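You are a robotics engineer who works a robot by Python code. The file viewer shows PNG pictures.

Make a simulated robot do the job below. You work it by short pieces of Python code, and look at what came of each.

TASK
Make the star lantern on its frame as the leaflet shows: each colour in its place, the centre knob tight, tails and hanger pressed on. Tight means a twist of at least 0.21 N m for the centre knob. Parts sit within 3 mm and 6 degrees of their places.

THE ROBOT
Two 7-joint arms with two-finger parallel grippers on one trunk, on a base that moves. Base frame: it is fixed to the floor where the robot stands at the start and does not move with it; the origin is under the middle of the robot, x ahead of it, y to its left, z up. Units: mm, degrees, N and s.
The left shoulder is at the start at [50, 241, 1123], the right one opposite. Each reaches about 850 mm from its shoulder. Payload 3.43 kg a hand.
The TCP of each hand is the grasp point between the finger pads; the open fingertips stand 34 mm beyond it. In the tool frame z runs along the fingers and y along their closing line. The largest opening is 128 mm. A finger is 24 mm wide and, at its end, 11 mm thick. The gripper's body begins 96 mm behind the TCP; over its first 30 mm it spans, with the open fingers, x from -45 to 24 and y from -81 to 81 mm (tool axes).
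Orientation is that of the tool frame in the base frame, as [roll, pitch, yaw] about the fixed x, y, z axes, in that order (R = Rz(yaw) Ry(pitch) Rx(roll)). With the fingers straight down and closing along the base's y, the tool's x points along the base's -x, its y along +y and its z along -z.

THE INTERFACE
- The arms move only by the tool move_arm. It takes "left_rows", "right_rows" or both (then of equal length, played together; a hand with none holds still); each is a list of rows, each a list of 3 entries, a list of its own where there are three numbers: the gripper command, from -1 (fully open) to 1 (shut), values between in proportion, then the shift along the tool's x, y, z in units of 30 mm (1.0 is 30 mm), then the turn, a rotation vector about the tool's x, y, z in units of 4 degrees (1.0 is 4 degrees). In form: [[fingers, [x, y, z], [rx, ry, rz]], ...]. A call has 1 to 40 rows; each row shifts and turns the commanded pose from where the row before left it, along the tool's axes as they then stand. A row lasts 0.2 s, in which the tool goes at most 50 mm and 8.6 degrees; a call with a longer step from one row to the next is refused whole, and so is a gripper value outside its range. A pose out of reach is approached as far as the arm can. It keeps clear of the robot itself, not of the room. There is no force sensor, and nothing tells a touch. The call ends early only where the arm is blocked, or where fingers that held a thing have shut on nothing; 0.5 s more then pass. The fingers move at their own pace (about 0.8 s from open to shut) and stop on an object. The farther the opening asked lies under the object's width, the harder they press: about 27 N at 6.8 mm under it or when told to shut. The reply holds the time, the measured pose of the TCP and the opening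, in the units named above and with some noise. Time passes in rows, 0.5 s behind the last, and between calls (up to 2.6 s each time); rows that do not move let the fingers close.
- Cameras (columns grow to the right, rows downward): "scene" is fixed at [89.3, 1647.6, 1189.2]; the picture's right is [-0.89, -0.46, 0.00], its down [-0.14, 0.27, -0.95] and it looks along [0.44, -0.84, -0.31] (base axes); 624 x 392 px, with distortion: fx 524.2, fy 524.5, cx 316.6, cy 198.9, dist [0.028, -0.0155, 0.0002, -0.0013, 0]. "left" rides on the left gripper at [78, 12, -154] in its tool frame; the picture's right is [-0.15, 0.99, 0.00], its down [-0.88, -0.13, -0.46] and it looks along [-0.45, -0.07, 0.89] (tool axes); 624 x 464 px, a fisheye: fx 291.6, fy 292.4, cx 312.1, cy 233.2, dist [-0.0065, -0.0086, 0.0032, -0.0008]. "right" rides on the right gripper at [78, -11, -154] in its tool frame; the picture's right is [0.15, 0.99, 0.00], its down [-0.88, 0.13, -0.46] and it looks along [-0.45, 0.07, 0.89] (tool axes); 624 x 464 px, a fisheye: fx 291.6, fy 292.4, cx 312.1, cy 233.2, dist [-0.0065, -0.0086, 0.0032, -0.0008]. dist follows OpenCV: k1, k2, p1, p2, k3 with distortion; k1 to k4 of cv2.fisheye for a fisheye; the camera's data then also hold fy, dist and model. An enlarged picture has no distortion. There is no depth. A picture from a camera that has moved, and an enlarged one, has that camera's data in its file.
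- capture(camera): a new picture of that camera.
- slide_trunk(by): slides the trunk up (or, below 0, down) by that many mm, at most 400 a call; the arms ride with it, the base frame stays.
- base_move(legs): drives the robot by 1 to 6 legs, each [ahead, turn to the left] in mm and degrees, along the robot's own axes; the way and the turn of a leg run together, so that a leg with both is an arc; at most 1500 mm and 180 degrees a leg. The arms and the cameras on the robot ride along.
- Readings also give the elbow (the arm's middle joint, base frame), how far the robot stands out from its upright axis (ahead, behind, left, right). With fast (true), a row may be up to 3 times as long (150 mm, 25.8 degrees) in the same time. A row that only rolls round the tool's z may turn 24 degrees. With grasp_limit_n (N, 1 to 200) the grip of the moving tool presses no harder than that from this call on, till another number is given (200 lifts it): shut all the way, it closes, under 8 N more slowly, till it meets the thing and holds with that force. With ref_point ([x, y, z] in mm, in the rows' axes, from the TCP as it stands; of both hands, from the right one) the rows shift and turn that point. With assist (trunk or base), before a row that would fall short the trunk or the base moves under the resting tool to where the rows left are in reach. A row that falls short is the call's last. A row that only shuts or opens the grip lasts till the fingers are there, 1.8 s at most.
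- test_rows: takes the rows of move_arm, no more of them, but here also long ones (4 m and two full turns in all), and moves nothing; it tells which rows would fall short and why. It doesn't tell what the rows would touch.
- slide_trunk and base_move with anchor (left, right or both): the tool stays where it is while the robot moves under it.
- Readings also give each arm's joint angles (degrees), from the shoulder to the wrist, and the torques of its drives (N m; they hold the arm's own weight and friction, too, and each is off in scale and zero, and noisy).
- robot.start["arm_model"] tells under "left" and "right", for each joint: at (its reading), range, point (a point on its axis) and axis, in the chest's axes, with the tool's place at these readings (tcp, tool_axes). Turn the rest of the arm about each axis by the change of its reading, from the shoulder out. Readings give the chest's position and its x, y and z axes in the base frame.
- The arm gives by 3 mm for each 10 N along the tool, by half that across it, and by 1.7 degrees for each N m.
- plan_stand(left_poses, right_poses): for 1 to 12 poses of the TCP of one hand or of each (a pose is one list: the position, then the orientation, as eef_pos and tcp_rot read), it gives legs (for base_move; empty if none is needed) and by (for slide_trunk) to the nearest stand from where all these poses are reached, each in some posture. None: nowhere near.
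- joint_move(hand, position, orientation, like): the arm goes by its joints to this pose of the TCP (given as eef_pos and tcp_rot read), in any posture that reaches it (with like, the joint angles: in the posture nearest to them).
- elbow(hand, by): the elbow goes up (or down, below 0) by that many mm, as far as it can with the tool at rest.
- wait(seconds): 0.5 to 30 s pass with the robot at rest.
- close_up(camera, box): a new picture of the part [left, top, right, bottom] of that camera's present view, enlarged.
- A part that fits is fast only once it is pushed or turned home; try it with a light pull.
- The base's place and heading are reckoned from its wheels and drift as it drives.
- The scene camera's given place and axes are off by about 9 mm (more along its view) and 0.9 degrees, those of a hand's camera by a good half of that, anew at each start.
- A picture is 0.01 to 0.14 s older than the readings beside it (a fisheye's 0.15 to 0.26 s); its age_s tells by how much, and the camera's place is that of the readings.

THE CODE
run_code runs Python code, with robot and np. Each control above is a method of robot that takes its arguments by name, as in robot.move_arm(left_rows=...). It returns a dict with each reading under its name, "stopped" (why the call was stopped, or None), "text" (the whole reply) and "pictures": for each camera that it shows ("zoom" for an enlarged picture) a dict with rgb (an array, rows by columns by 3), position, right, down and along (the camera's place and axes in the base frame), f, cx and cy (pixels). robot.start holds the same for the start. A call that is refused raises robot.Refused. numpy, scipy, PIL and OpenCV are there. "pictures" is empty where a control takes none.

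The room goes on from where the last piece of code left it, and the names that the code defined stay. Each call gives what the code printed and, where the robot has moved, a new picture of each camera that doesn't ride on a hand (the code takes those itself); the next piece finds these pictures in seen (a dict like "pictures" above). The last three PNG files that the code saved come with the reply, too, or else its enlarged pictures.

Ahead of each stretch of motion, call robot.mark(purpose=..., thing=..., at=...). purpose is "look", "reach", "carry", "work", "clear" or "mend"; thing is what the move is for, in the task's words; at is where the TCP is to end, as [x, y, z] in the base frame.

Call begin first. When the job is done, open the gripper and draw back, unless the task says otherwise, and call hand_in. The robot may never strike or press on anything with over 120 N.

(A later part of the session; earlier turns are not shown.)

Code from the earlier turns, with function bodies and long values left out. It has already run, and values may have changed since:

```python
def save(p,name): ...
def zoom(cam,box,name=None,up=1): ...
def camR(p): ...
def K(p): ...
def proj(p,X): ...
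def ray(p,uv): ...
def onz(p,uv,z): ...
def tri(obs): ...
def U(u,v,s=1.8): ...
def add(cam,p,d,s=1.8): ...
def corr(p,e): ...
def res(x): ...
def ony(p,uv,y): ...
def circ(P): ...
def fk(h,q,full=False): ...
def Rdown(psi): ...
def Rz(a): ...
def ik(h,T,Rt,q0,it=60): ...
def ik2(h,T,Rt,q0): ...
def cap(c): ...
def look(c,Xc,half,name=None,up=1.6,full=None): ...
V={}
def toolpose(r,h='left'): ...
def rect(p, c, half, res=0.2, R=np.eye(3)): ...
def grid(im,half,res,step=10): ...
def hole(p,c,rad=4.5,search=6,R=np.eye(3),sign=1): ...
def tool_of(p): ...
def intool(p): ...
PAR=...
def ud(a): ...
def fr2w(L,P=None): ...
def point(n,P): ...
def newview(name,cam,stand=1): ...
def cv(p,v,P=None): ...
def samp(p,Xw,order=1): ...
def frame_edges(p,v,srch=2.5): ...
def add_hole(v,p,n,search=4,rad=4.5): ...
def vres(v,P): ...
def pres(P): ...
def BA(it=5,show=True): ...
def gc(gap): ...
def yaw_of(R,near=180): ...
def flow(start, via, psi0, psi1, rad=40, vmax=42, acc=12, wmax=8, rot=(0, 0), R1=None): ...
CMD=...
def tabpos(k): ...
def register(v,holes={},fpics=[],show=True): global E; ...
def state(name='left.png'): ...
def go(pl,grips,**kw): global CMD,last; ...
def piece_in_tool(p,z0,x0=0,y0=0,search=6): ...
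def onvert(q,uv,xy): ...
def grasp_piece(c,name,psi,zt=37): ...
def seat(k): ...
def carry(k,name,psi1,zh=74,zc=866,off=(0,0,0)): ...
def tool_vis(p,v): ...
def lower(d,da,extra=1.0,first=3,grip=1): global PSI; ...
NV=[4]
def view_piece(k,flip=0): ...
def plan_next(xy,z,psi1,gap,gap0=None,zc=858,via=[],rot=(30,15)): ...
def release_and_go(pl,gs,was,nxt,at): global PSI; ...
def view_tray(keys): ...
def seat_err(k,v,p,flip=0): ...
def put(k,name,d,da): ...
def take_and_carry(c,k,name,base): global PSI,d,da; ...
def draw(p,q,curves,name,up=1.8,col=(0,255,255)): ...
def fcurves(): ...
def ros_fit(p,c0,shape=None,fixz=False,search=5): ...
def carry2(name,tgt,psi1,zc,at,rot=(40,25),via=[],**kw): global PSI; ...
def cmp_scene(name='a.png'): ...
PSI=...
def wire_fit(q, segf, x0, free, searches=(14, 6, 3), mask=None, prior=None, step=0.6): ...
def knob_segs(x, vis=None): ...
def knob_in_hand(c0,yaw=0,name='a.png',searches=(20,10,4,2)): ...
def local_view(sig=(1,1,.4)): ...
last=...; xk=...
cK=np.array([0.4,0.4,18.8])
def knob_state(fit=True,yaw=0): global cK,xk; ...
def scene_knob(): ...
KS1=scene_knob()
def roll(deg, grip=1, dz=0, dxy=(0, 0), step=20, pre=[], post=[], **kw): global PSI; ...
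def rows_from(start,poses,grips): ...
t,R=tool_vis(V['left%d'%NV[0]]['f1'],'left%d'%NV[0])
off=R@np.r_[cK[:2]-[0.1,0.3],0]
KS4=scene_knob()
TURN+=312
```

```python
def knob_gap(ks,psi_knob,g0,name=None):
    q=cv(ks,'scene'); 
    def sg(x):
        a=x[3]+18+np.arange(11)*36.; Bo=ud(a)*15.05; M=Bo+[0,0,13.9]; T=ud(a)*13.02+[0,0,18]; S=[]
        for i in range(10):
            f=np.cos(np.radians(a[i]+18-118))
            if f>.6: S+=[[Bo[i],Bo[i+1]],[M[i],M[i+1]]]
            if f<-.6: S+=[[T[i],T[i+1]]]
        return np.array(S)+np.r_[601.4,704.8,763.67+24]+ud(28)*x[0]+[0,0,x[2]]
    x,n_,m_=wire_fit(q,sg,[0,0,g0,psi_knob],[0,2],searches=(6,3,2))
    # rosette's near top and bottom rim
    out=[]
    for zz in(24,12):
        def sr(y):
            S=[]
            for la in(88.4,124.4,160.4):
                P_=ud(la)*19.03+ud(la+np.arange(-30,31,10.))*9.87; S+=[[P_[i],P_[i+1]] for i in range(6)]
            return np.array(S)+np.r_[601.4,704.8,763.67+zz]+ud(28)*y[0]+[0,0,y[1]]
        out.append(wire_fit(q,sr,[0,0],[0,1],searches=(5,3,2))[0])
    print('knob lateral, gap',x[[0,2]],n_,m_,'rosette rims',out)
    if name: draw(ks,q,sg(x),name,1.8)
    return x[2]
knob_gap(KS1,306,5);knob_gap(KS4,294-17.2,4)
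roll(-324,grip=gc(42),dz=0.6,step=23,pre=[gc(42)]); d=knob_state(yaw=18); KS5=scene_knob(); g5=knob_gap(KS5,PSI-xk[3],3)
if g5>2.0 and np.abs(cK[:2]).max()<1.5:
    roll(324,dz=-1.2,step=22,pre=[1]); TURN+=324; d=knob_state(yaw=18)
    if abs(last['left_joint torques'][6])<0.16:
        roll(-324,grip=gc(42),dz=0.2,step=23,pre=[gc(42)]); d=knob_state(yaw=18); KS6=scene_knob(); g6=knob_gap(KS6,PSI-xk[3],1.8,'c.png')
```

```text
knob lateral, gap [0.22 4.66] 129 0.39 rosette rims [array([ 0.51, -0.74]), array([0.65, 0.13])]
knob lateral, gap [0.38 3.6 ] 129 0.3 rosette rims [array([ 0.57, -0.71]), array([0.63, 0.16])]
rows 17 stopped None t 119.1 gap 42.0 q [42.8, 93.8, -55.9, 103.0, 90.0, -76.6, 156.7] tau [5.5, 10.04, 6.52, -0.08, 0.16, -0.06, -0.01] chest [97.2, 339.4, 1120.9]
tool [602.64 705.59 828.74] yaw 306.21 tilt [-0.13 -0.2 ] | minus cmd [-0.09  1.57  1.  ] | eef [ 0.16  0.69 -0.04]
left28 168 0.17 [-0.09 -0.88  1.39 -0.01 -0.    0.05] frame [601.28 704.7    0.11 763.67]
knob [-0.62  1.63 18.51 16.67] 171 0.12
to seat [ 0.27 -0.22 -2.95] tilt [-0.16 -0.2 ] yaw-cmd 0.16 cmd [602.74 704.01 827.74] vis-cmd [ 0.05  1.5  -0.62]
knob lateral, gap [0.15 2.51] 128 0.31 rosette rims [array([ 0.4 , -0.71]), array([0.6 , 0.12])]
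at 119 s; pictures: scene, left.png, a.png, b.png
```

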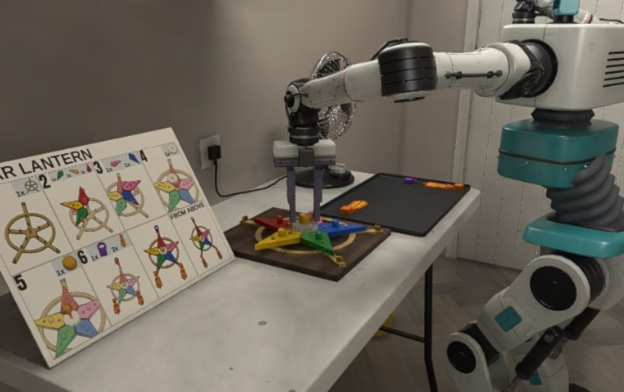

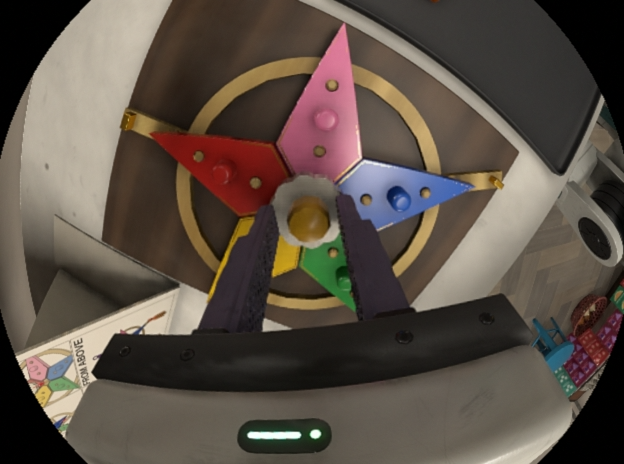

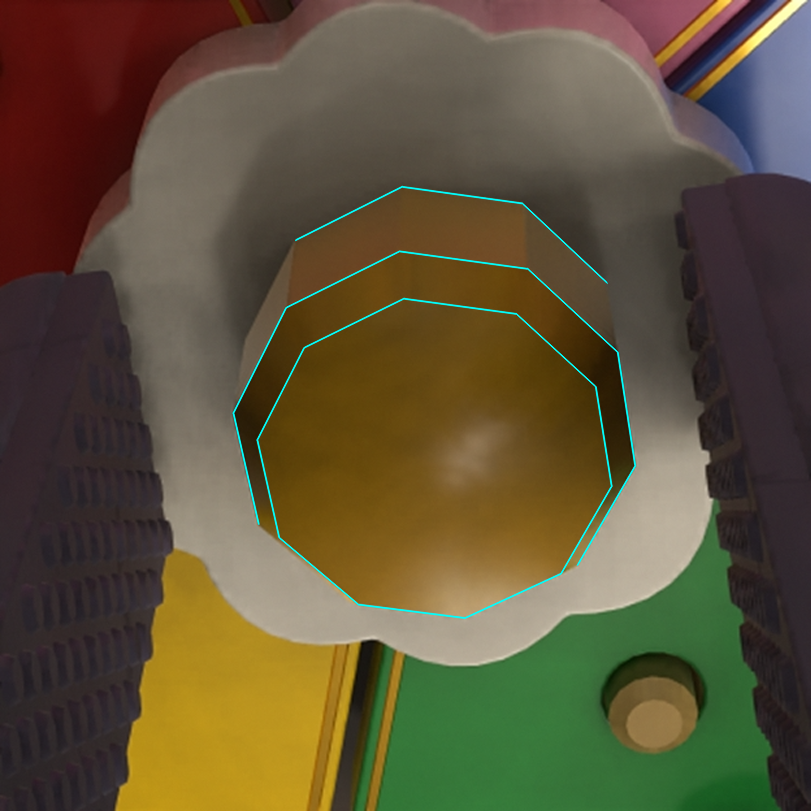

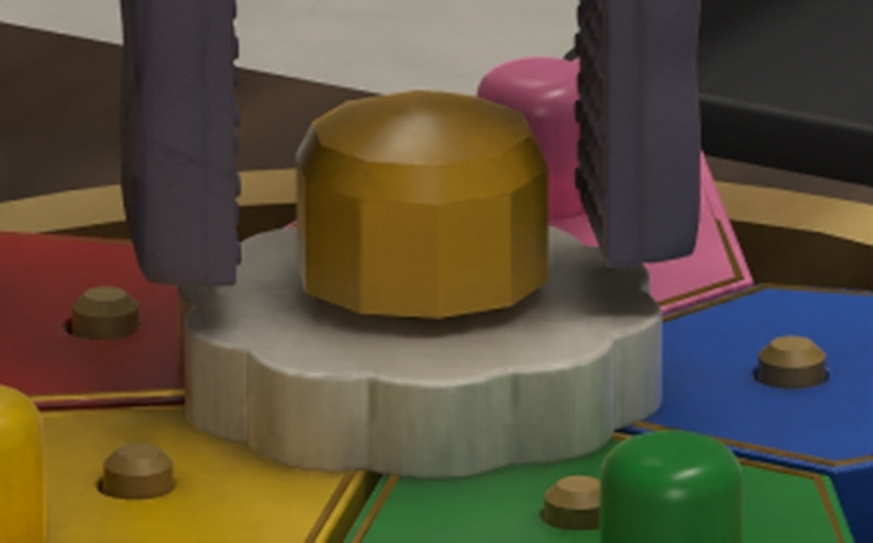

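```python
def regrip_roll(deg,dz,step=22,k=0.8):
    global CMD,PSI
    off=k*(CMD[1]@np.r_[cK[:2]-[0.0,0.3],0]); c1=CMD[0]+off; a=deg; n=int(np.ceil((a-16)/step)); mid=c1+[0,0,dz/2]
    pl=[(c1,CMD[1]),(c1,CMD[1])]+[(mid,Rdown(PSI-x)) for x in np.linspace(8,a-8,n+1)]+[(c1+[0,0,dz],Rdown(PSI-deg))]
    go(pl,1); PSI-=deg
regrip_roll(324,-1.2); TURN+=324; d=knob_state(yaw=18)
if abs(last['left_joint torques'][6])<0.16:
    roll(-324,grip=gc(42),dz=0.3,step=23,pre=[gc(42)]); d=knob_state(yaw=18); KS6=scene_knob(); g6=knob_gap(KS6,PSI-xk[3],1.4,'c.png')
```

```text
rows 18 stopped None t 123.0 gap 29.0 q [36.1, 94.4, -50.0, 103.8, 90.0, -75.6, -166.8] tau [4.62, 9.29, 6.35, 0.93, 0.86, -0.1, -0.08] chest [97.4, 339.6, 1120.9]
tool [600.03 705.   827.37] yaw 341.92 tilt [0.15 0.1 ] | minus cmd [-1.56  1.21  0.84] | eef [ 0.81  1.41 -0.14]
left29 154 0.17 [-0.13 -0.73  0.76  0.01  0.    0.  ] frame [600.6  704.74   0.11 763.67]
knob [ 0.13  0.34 18.65 17.34] 175 0.1
to seat [ 0.08  0.08 -2.04] tilt [0.16 0.09] yaw-cmd -0.08 cmd [601.59 703.79 826.54] vis-cmd [-1.19  1.17 -0.19]
rows 17 stopped None t 127.2 gap 41.9 q [34.4, 94.4, -48.0, 103.6, 90.4, -76.3, 157.0] tau [4.99, 10.31, 6.56, -0.62, 0.05, -0.01, -0.01] chest [96.9, 339.7, 1119.9]
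tool [600.63 706.32 826.47] yaw 305.89 tilt [-0.25  0.26] | minus cmd [-0.96  2.53 -0.37] | eef [-0.19  0.11 -1.14]
left30 172 0.15 [ 0.22 -0.63  0.42  0.03  0.02  0.05] frame [600.66 705.61   1.23 763.67]
knob [ 0.19  0.12 18.54 15.2 ] 172 0.11
to seat [ 0.23 -0.11 -1.57] tilt [-0.27  0.21] yaw-cmd -0.15 cmd [601.59 703.79 826.84] vis-cmd [-0.99  2.02 -1.06]
knob lateral, gap [-0.09  1.33] 125 0.3 rosette rims [array([ 0.1 , -0.79]), array([0.36, 0.04])]
at 127 s; pictures: scene, a.png, b.png, c.png
```

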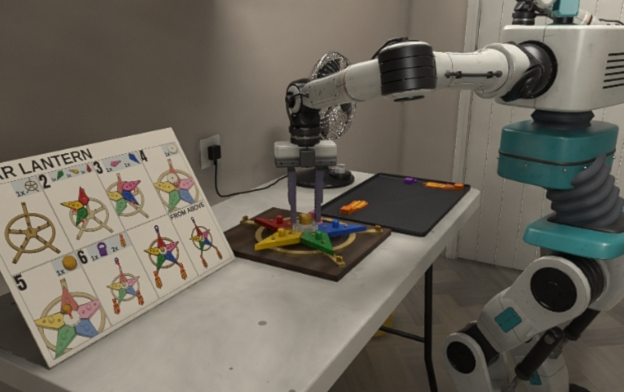

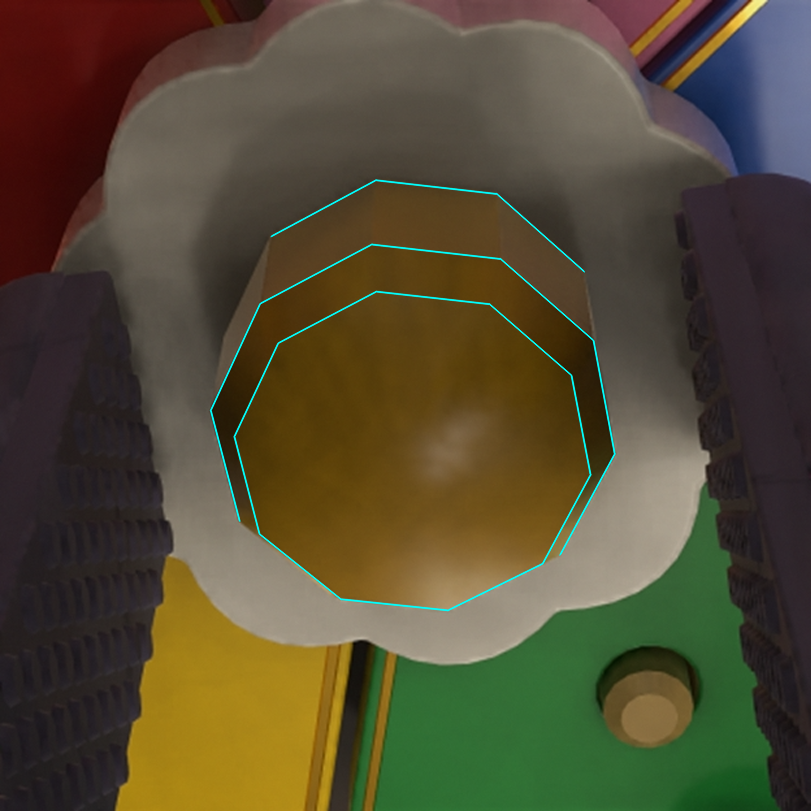

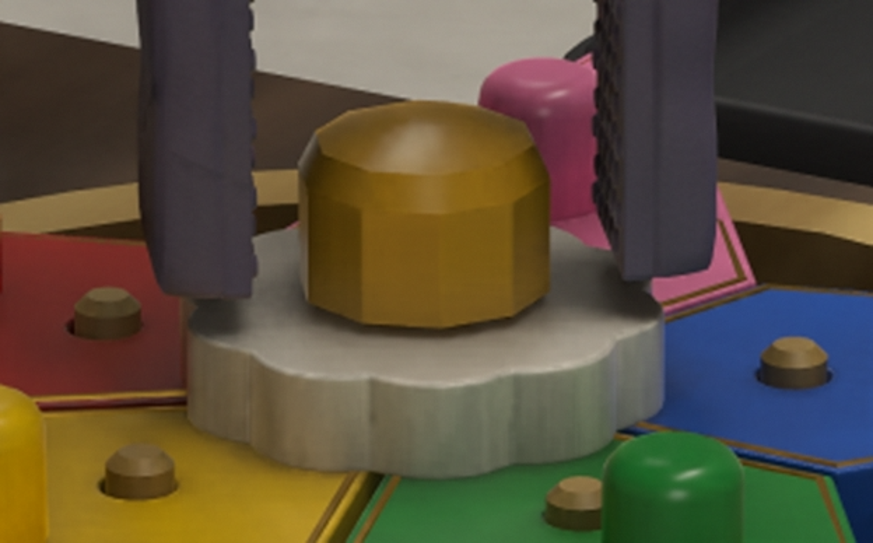

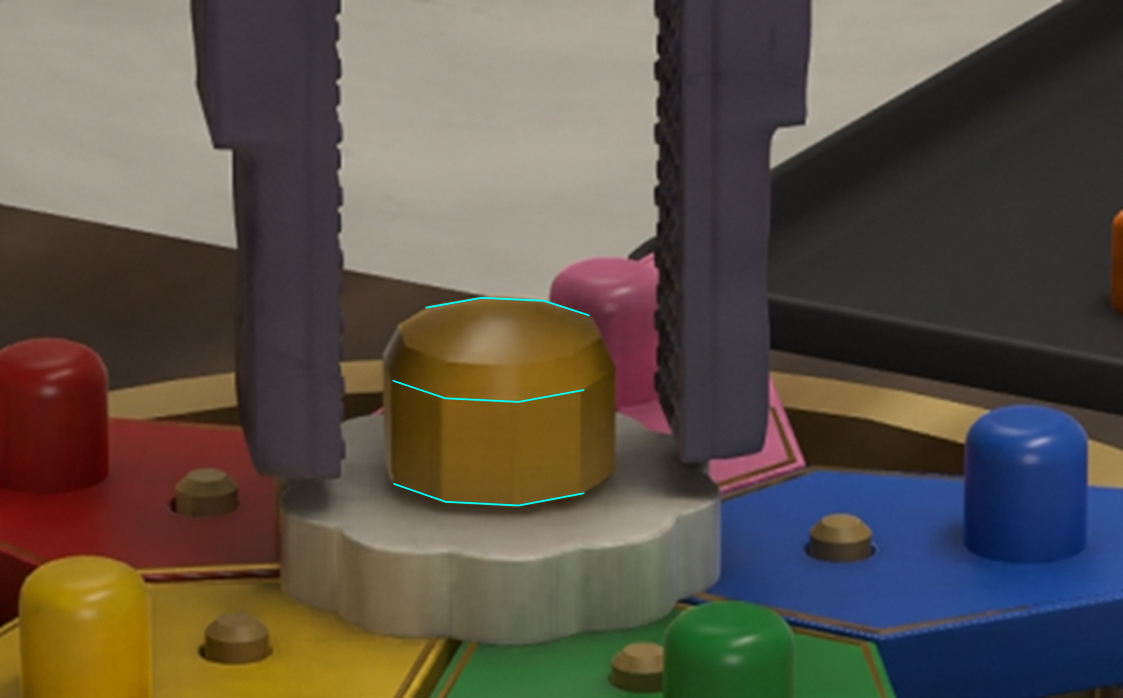

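```python
PAR['frame'][2]=-0.95
_lv=local_view
def local_view(sig=(1,1,.02)): return _lv(sig)
regrip_roll(252,-0.8); TURN+=252; d=knob_state(yaw=17)
if abs(last['left_joint torques'][6])<0.16:
    roll(72,dz=-0.2); TURN+=72; d=knob_state(yaw=17)
```

```text
rows 15 stopped None t 130.8 gap 29.0 q [30.8, 95.2, -45.2, 103.8, 91.0, -74.9, -95.2] tau [5.55, 11.06, 7.1, 0.5, 0.62, -0.15, -0.07] chest [97.3, 340.0, 1119.9]
tool [599.83 705.32 825.9 ] yaw 53.94 tilt [ 0.01 -0.11] | minus cmd [-1.96  1.57 -0.14] | eef [ 0.91  0.65 -1.84]
left31 174 0.2 [ 0.02 -0.55  0.86 -0.    0.07 -0.19] frame [600.49 705.49  -0.96 763.67]
knob [ 0.28  0.35 18.43 17.54] 173 0.2
to seat [-0.02  0.33 -0.79] tilt [-0.  -0.1] yaw-cmd 0.14 cmd [601.79 703.75 826.04] vis-cmd [-1.73  1.45 -1.15]
rows 5 stopped None t 132.2 gap 29.0 q [30.0, 95.1, -44.5, 103.7, 91.0, -74.9, -167.0] tau [4.82, 10.81, 6.29, 0.63, 0.61, -0.19, -0.08] chest [97.1, 339.9, 1120.0]
tool [599.91 705.41 824.94] yaw 342.15 tilt [-0.06 -0.05] | minus cmd [-1.88  1.66 -0.89] | eef [ 0.91  0.35 -2.04]
left32 159 0.14 [-0.16 -0.19  0.33  0.   -0.    0.  ] frame [600.3  705.22  -0.96 763.67]
knob [ 0.41  0.37 18.1  17.47] 174 0.19
to seat [ 0.04  0.19 -0.79] tilt [-0.06 -0.06] yaw-cmd 0.15 cmd [601.79 703.75 825.84] vis-cmd [-1.78  1.79 -1.28]
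at 132 s; pictures: scene, left.png, a.png, b.png
```

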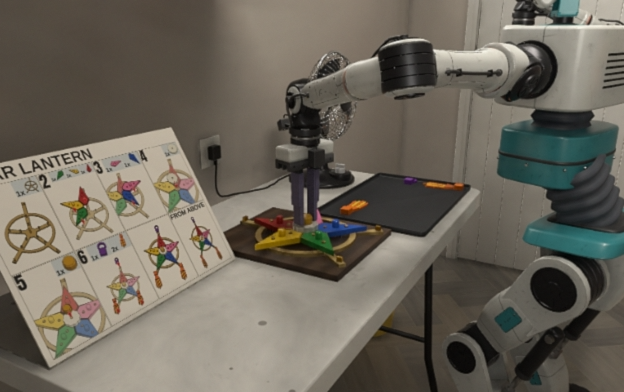

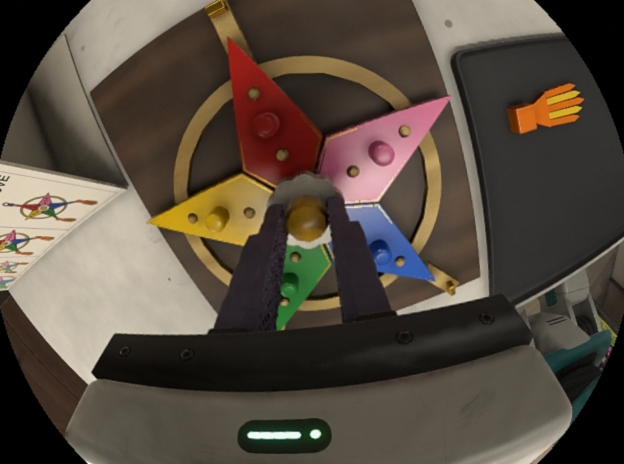

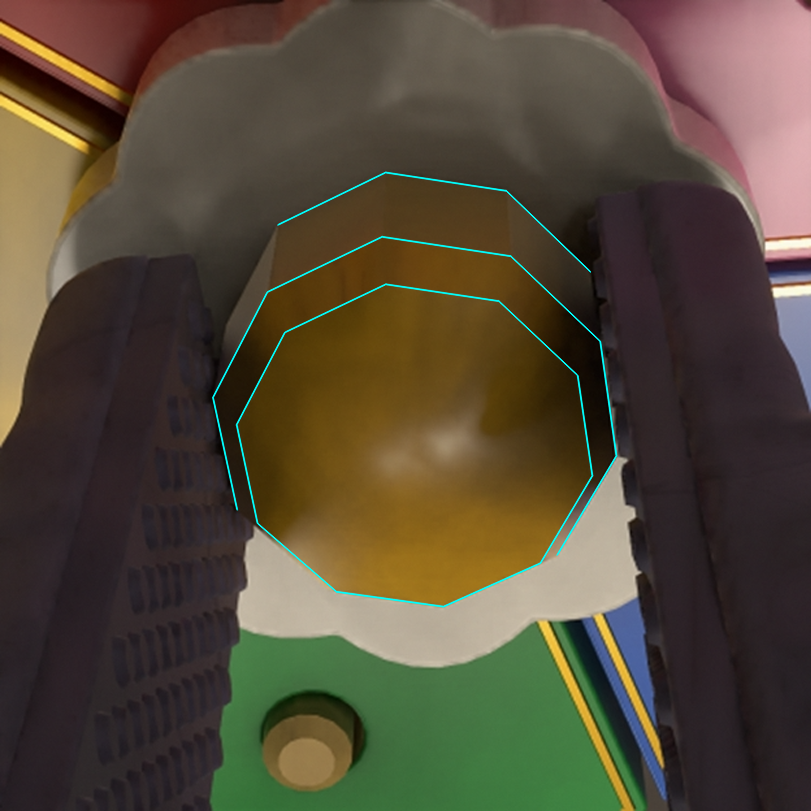

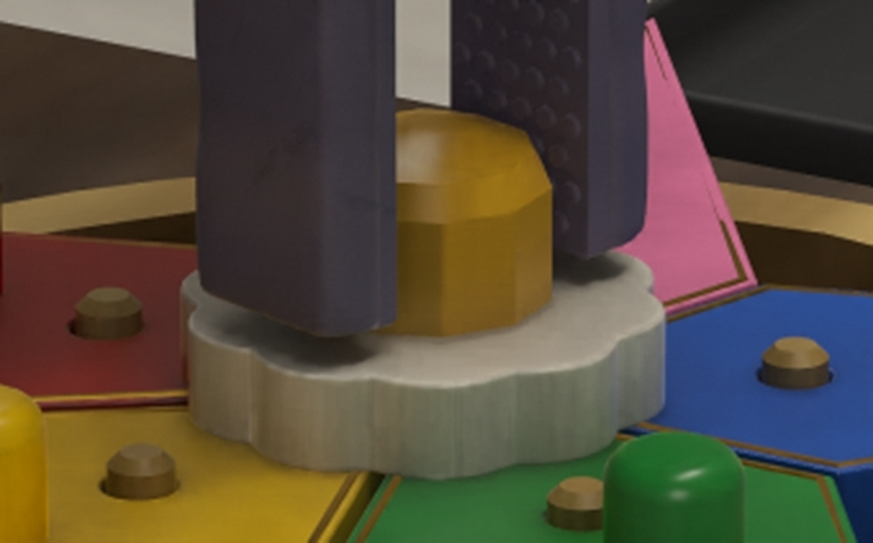

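```python
PAR['frame'][2]=-0.95
v=_lv((1,1,1.)); draw(V[v]['f2'],cv(V[v]['f2'],v),fcurves(),'a.png')
print([V['left%d'%i]['f1']['age_s'] for i in range(20,34)])
KS7=scene_knob(); print(knob_gap(KS7,PSI-17.5,0.3)); cmp_scene('b.png')
```

```text
tool [599.91 705.41 824.94] yaw 342.15 tilt [-0.06 -0.05] | minus cmd [-1.88  1.66 -0.89] | eef [ 0.91  0.35 -2.04]
left33 159 0.15 [-0.06 -0.18  0.31 -0.01  0.    0.  ] frame [600.22 705.13  -0.95 763.67]
[0.184, 0.151, 0.152, 0.154, 0.174, 0.16, 0.167, 0.173, 0.163, 0.169, 0.176, 0.165, 0.184, 0.184]
knob lateral, gap [-0.4  0.2] 94 0.19 rosette rims [array([-1.05, -0.5 ]), array([0.18, 0.03])]
0.19639182579303072
at 132 s; pictures: left.png, a.png, b.png
```

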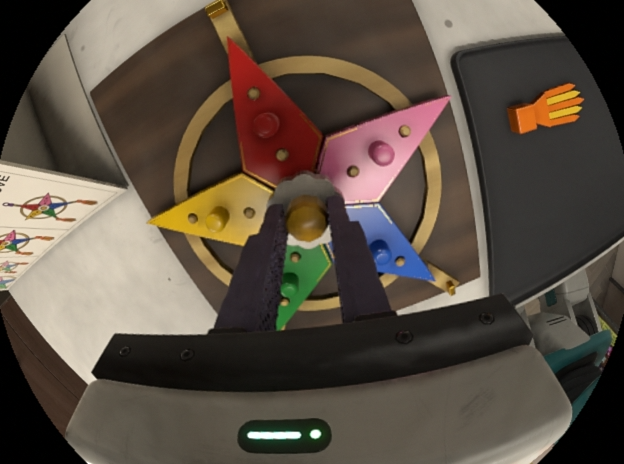

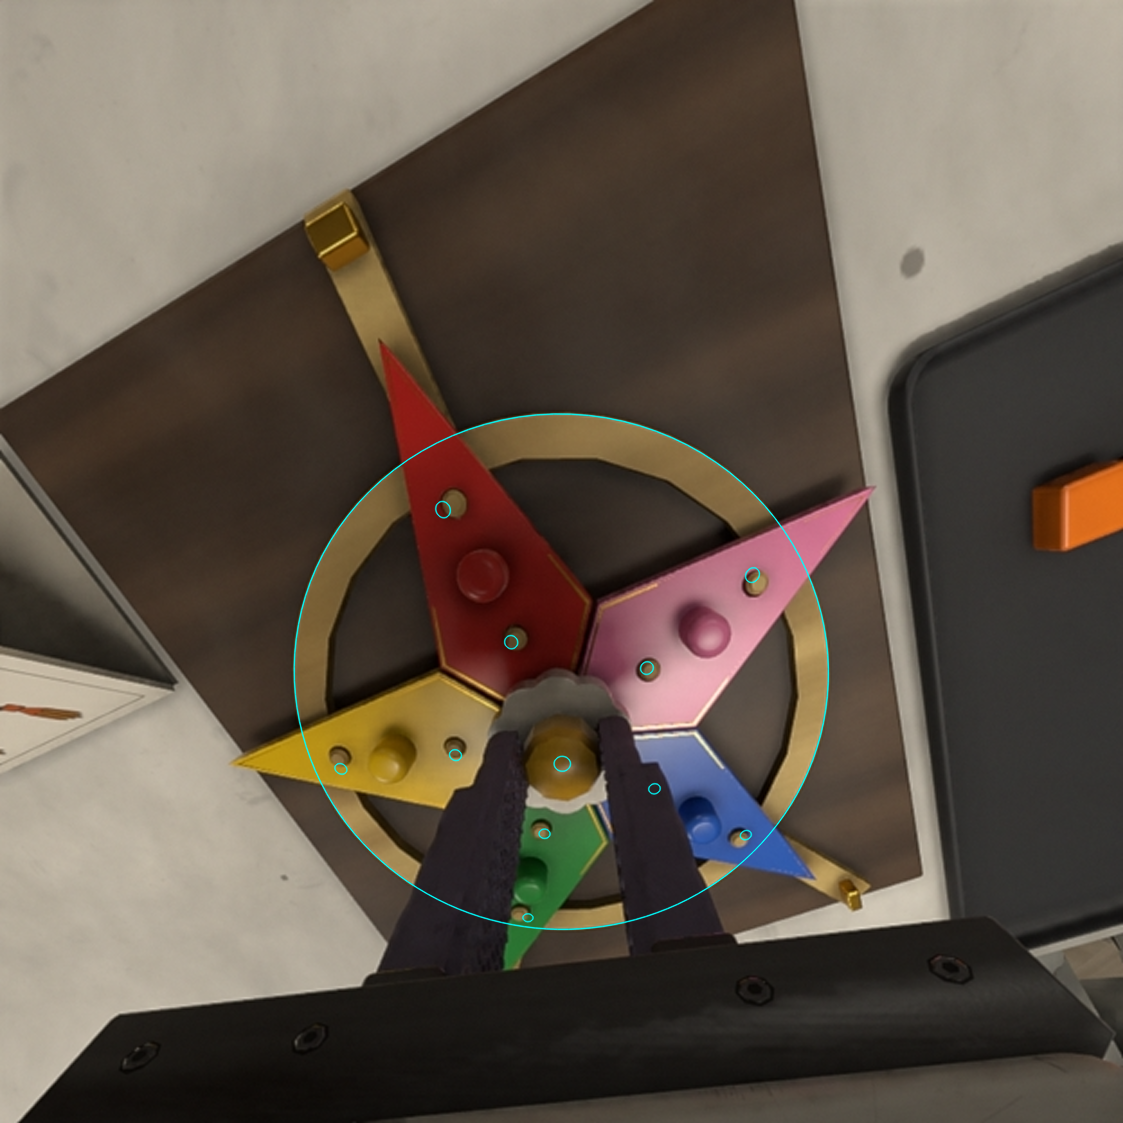

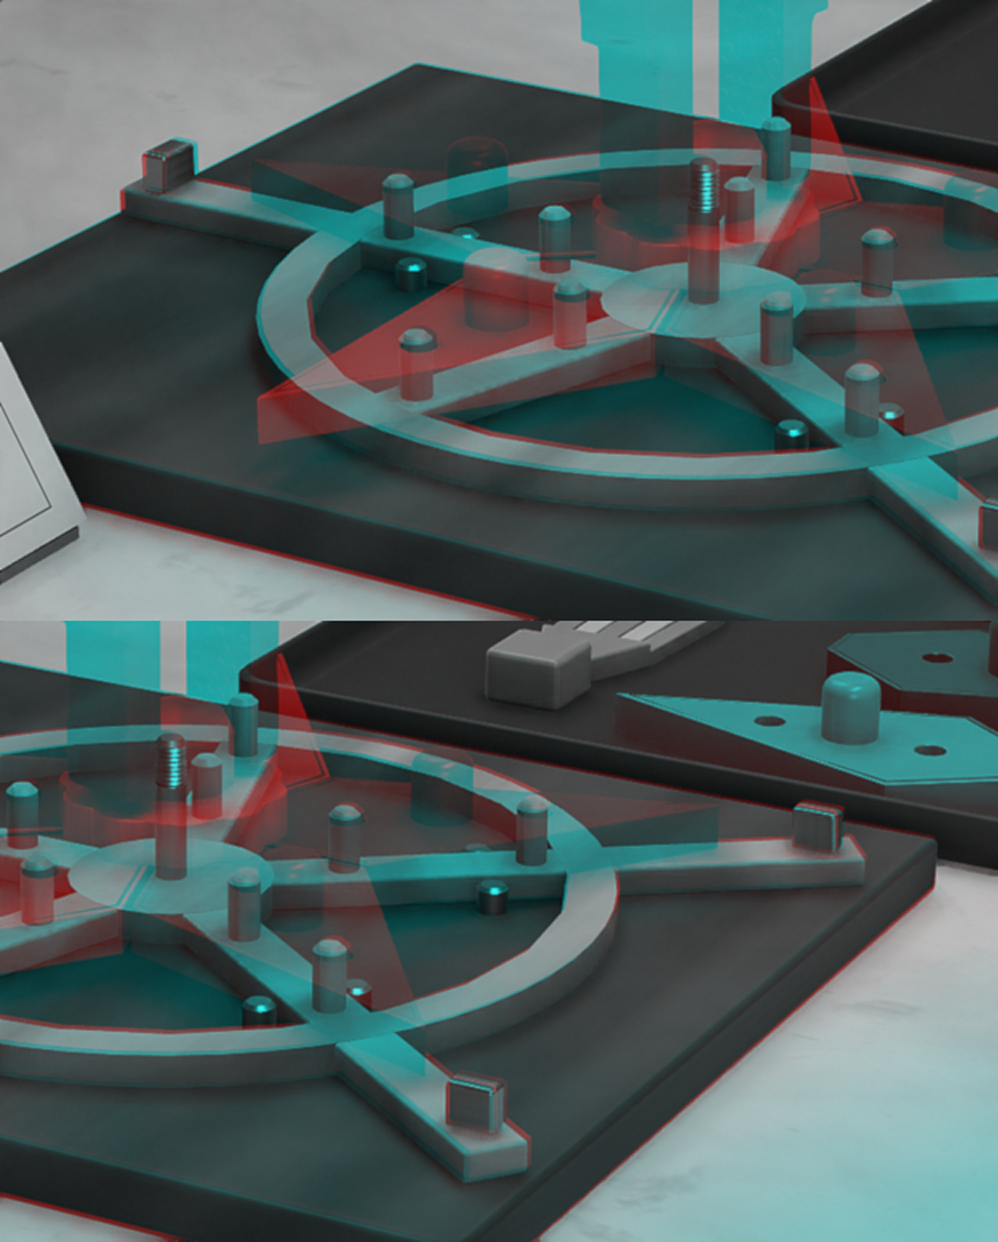

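```python
roll(-288,grip=gc(42),dz=1.6,step=23,pre=[gc(42)],post=[gc(42)]); d=knob_state(yaw=17.5); KS7=scene_knob(); knob_gap(KS7,PSI-xk[3],0.3)
off=0.8*(CMD[1]@np.r_[cK[:2]-[0.0,0.3],0]); print(off)
c1=CMD[0]+off; pl=[(c1,CMD[1]),(c1,CMD[1])]+[(c1+[0,0,-.3],Rdown(PSI-x)) for x in (8,26,44,60,68)]
go(pl,1,grasp_limit_n=12); PSI-=68; TURN+=68
while abs(last['left_joint torques'][6])<0.14 and PSI>20:
    go([(CMD[0],Rdown(PSI-x)) for x in (14,24)],1); PSI-=24; TURN+=24
print(TURN,PSI); d=knob_state(yaw=17.5)
```

```text
rows 16 stopped None t 136.5 gap 41.8 q [33.4, 94.5, -46.9, 103.8, 90.4, -76.3, 121.4] tau [5.79, 10.38, 6.72, -0.65, 0.06, -0.13, -0.06] chest [96.9, 339.7, 1119.6]
tool [601.3  705.18 827.03] yaw 270.05 tilt [-0.08  0.4 ] | minus cmd [-0.49  1.43 -0.41] | eef [-1.69  0.25 -1.34]
left34 170 0.16 [ 0.29 -0.2  -0.01  0.02  0.01  0.04] frame [600.86 705.41  -0.95 763.67]
knob [-0.41  0.22 20.91 17.63] 175 0.2
to seat [ 0.2  -0.24 -0.35] tilt [-0.11  0.38] yaw-cmd 0.02 cmd [601.79 703.75 827.44] vis-cmd [-0.84  1.24 -0.52]
knob lateral, gap [-0.34  0.16] 118 0.33 rosette rims [array([ 0.23, -0.9 ]), array([ 0.02, -0.  ])]
[ 0.07  0.33 -0.  ]
rows 7 stopped None t 139.3 gap 29.4 q [32.4, 94.6, -46.1, 103.4, 90.8, -76.2, 52.8] tau [5.25, 10.32, 6.72, -0.59, 0.11, -0.05, -0.07] chest [97.0, 339.7, 1119.6]
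rows 2 stopped None t 140.1 gap 29.4 q [32.1, 94.6, -45.8, 103.6, 90.5, -76.2, 29.1] tau [6.08, 9.52, 7.14, -0.12, 0.29, 0.33, -0.05] chest [96.8, 339.9, 1119.7]
rows 2 stopped None t 140.8 gap 29.4 q [31.8, 94.6, -45.5, 103.5, 90.6, -76.1, 4.7] tau [5.61, 9.43, 7.38, 0.05, 0.4, 0.46, -0.07] chest [96.9, 339.9, 1119.6]
rows 2 stopped None t 141.5 gap 29.4 q [31.5, 94.6, -45.1, 103.5, 90.5, -76.2, -19.2] tau [6.75, 10.1, 8.05, 0.08, 0.37, 0.43, -0.09] chest [97.1, 340.0, 1119.6]
rows 2 stopped None t 142.8 gap 29.0 q [31.1, 95.3, -45.3, 104.0, 91.1, -75.0, -43.2] tau [4.97, 12.25, 6.15, -0.69, -0.17, -0.34, -0.01] chest [97.0, 339.6, 1119.7]
rows 2 stopped None t 143.5 gap 29.3 q [30.9, 94.8, -44.7, 103.6, 90.9, -76.1, -66.7] tau [4.93, 11.44, 5.98, -0.46, 0.19, -0.05, -0.17] chest [97.1, 339.8, 1119.7]
1466 82
tool [601.31 703.78 827.59] yaw 82.26 tilt [-0.37  0.04] | minus cmd [-0.54 -0.3   0.45] | eef [-0.26  0.72 -2.14]
left35 166 0.17 [-0.23 -0.63  0.68  0.04  0.04  0.02] frame [601.18 704.79  -0.95 763.67]
knob [ 0.79  0.31 20.82 30.5 ] 171 0.18
to seat [-0.32 -0.16 -0.15] tilt [-0.31  0.07] yaw-cmd 0.26 cmd [601.86 704.08 827.14] vis-cmd [-0.56  0.08 -0.5 ]
at 143 s; pictures: scene, left.png, a.png, b.png
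```

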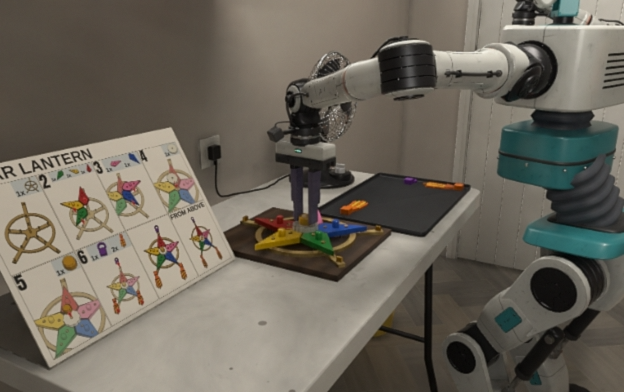

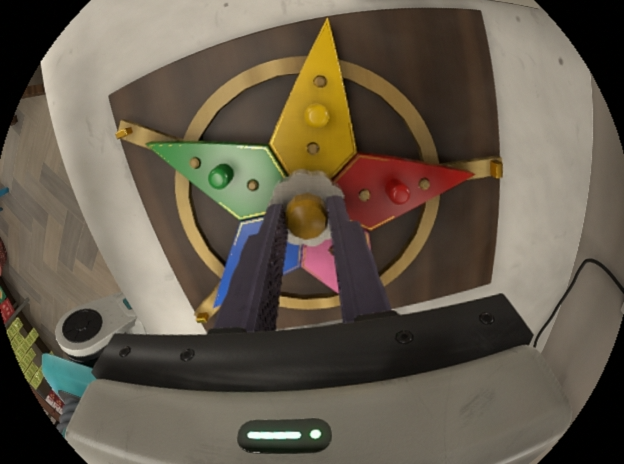

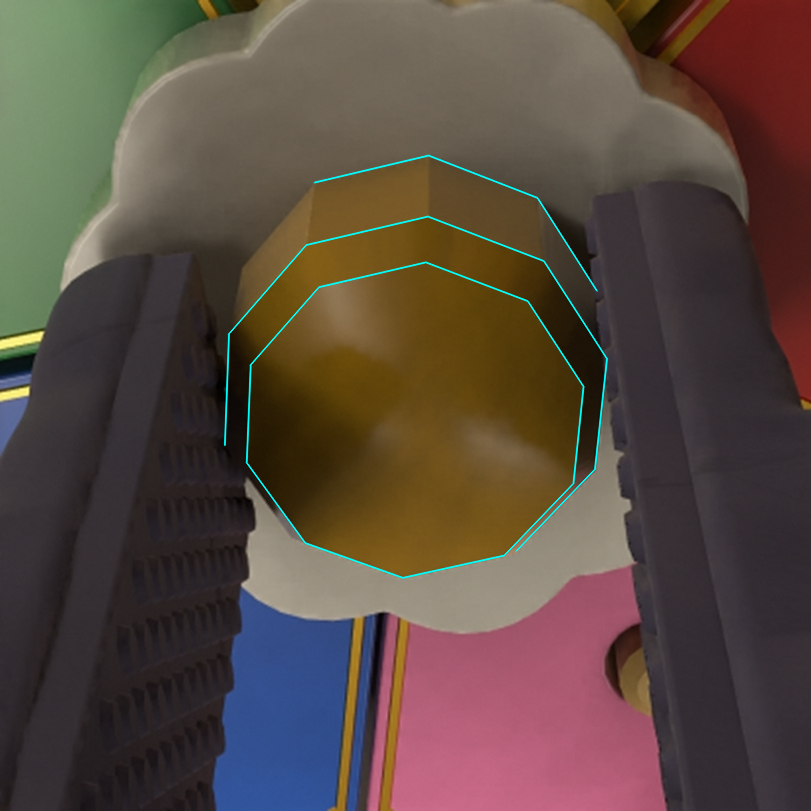

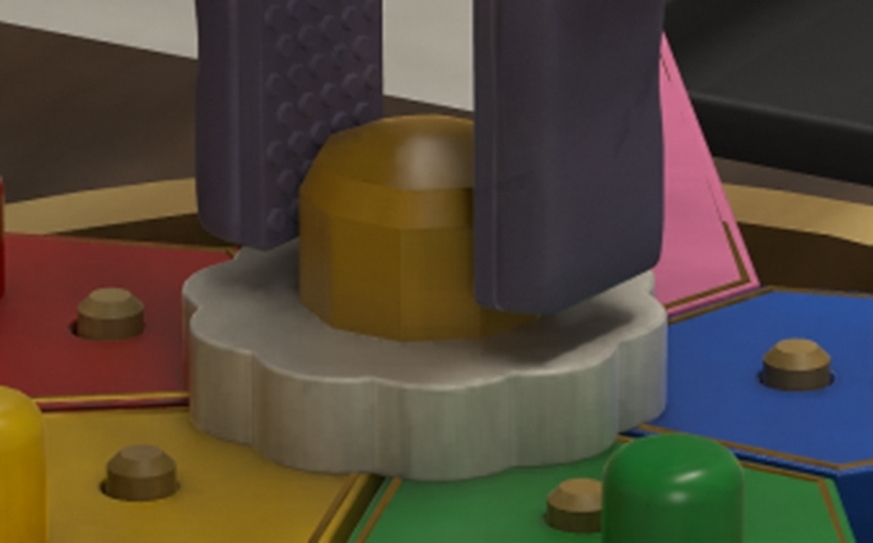

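```python
go([CMD]+[(CMD[0],Rdown(PSI-x)) for x in (4,8,12)],1,grasp_limit_n=20); PSI-=12
d=knob_state(yaw=35)
```

```text
rows 4 stopped None t 144.7 gap 29.2 q [30.6, 95.2, -44.8, 104.0, 91.0, -75.2, -78.6] tau [5.74, 10.84, 6.5, -0.63, 0.02, -0.23, -0.22] chest [97.0, 339.7, 1119.6]
tool [599.81 704.04 827.43] yaw 70.32 tilt [ 0.   -0.11] | minus cmd [-2.05 -0.04  0.29] | eef [-2.16  0.12 -1.24]
left36 176 0.16 [ 0.22 -0.38  0.78  0.03  0.06 -0.1 ] frame [600.8  705.04  -0.96 763.67]
knob [ 1.53  0.33 20.84 24.54] 171 0.18
to seat [-0.22 -0.14 -0.02] tilt [ 0.02 -0.08] yaw-cmd 0.44 cmd [601.86 704.08 827.14] vis-cmd [-1.68 -0.18 -0.61]
at 145 s; pictures: scene, left.png, a.png, b.png
```

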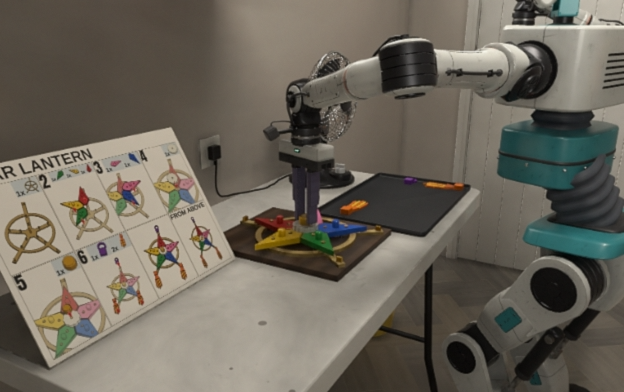

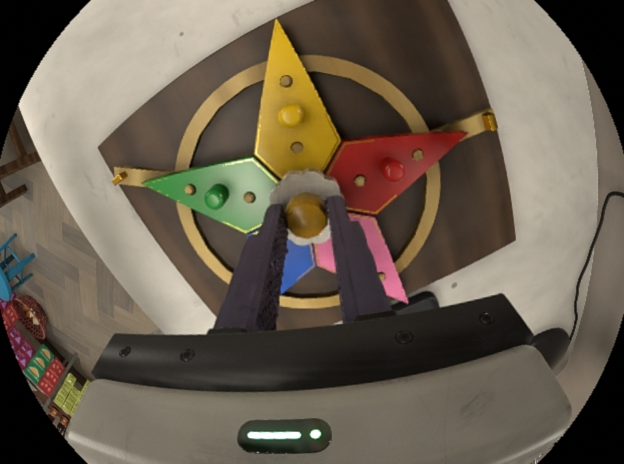

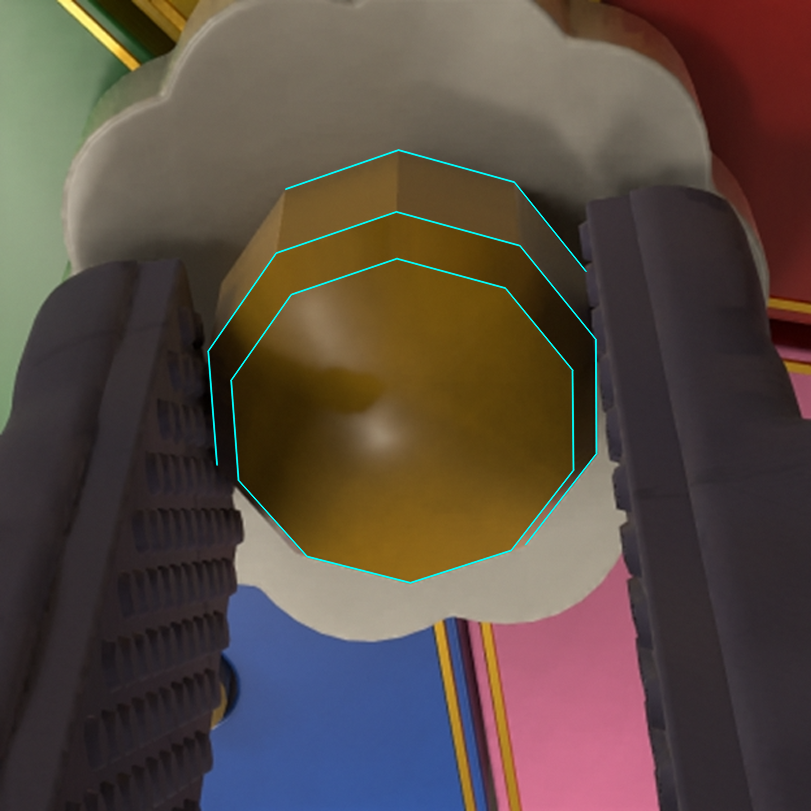

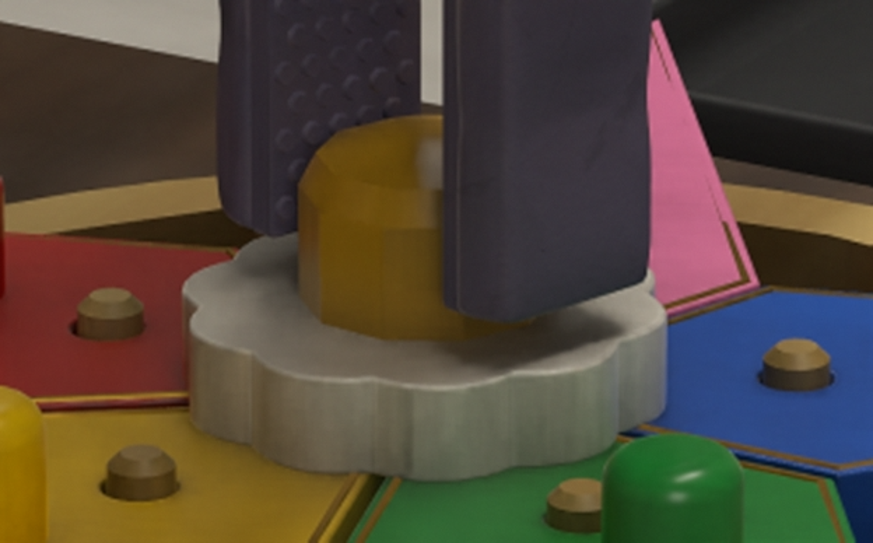

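```python
kw0=PSI-xk[3]
go([CMD,CMD]+[(CMD[0],Rdown(PSI-x)) for x in (4,8,12,15)],1,grasp_limit_n=200); PSI-=15
d=knob_state(yaw=xk[3]-8); print('knob advance',(kw0-(PSI-xk[3])+18)%36-18)
taus=[last['left_joint torques'][6]]
for i in range(2): last=robot.wait(seconds=0.5); taus.append(last['left_joint torques'][6])
print(taus); d=knob_state(yaw=xk[3]); print('knob advance',(kw0-(PSI-xk[3])+18)%36-18)
```

```text
rows 6 stopped None t 146.1 gap 29.2 q [30.6, 94.9, -44.5, 103.8, 90.9, -75.8, -93.3] tau [5.76, 10.48, 7.35, -0.57, -0.14, 0.36, -0.23] chest [96.8, 339.8, 1119.6]
tool [600.39 702.96 827.32] yaw 55.57 tilt [-0.31  0.07] | minus cmd [-1.47 -1.11  0.18] | eef [-2.46 -0.38 -1.24]
left37 164 0.2 [-0.26 -0.36  0.67 -0.    0.01  0.01] frame [601.18 704.65  -0.96 763.67]
knob [ 1.62  0.24 21.01 18.4 ] 171 0.11
to seat [0.04 0.29 0.11] tilt [-0.3   0.06] yaw-cmd 0.56 cmd [601.86 704.08 827.14] vis-cmd [-1.63 -0.96 -0.57]
knob advance 8.862827905041001
[-0.23, -0.1, -0.16]
tool [600.01 703.45 826.49] yaw 55.34 tilt [-0.32 -0.09] | minus cmd [-1.85 -0.63 -0.64] | eef [-2.16 -0.28 -1.24]
left38 177 0.17 [ 0.03  0.1   0.04 -0.    0.04 -0.15] frame [601.28 704.85  -0.96 763.67]
knob [ 2.08  0.28 20.94 16.22] 167 0.19
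to seat [0.05 0.08 0.11] tilt [-0.35 -0.07] yaw-cmd 0.49 cmd [601.86 704.08 827.14] vis-cmd [-1.81 -0.82 -0.63]
knob advance 6.683057226982321
at 147 s; pictures: scene, left.png, a.png, b.png
```

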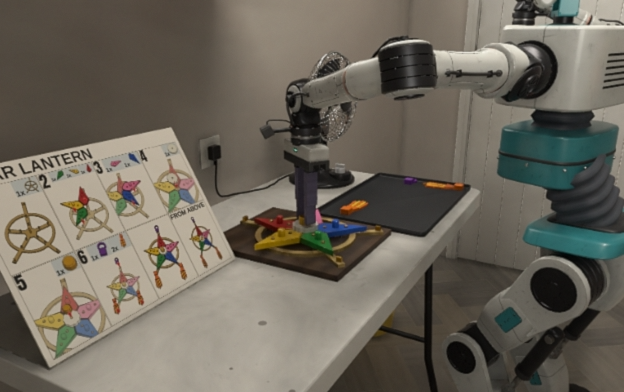

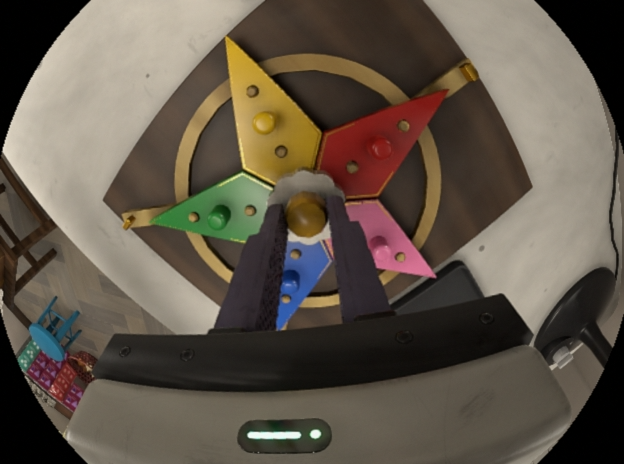

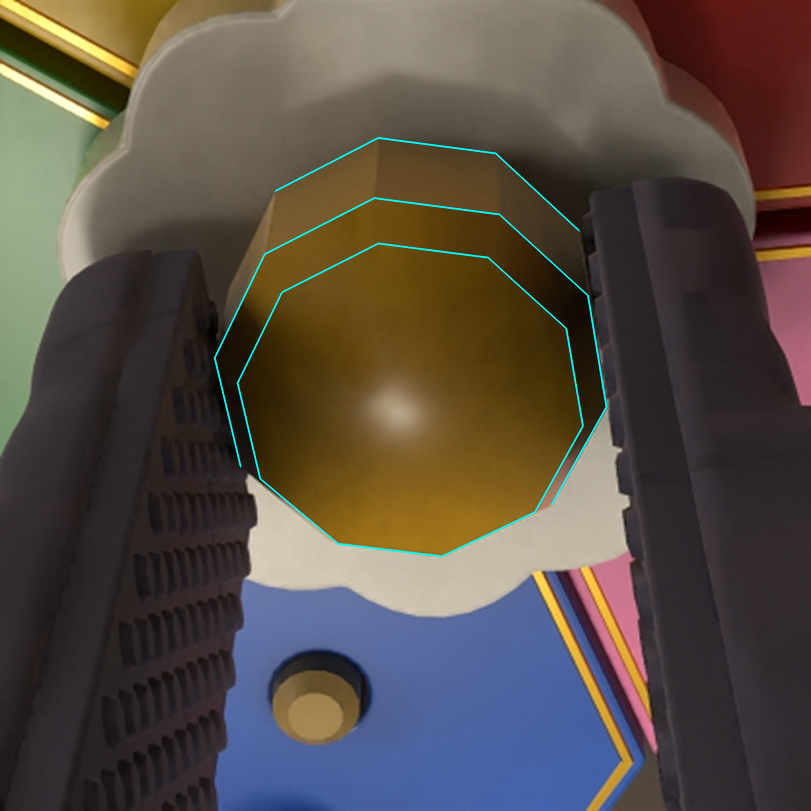

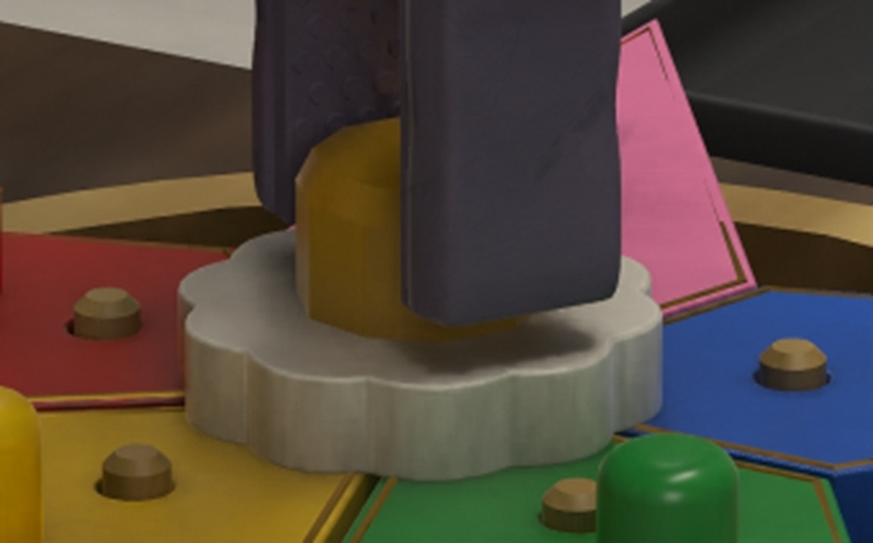

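```python
kw0=PSI-xk[3]; cen=CMD[0]+CMD[1]@[2.0,0,0]
go([(cen-Rdown(PSI-x)@[2.0,0,0],Rdown(PSI-x)) for x in (6,14.4,22.8)],1); PSI-=22.8
d=knob_state(yaw=xk[3]-18); print('knob advance',(kw0-(PSI-xk[3])+12)%36-12); cmp_scene('c.png')
```

```text
rows 3 stopped None t 148.0 gap 28.6 q [30.3, 95.1, -44.3, 103.8, 91.0, -75.5, -116.4] tau [5.07, 11.56, 6.45, -0.08, 0.02, -0.01, -0.32] chest [97.0, 339.7, 1119.7]
tool [600.05 704.93 826.17] yaw 32.49 tilt [-0.25  0.09] | minus cmd [-1.26  0.28 -0.96] | eef [-1.61 -0.25 -1.24]
left39 161 0.15 [ 0.2   0.37 -0.18 -0.02  0.04  0.  ] frame [601.57 705.44  -0.96 763.67]
knob [ 1.82  0.36 21.1  -2.82] 175 0.19
to seat [0.11 0.21 0.24] tilt [-0.26  0.05] yaw-cmd 0.31 cmd [601.31 704.65 827.14] vis-cmd [-1.4  -0.13 -0.61]
knob advance 3.755554662320975
at 148 s; pictures: scene, a.png, b.png, c.png
```

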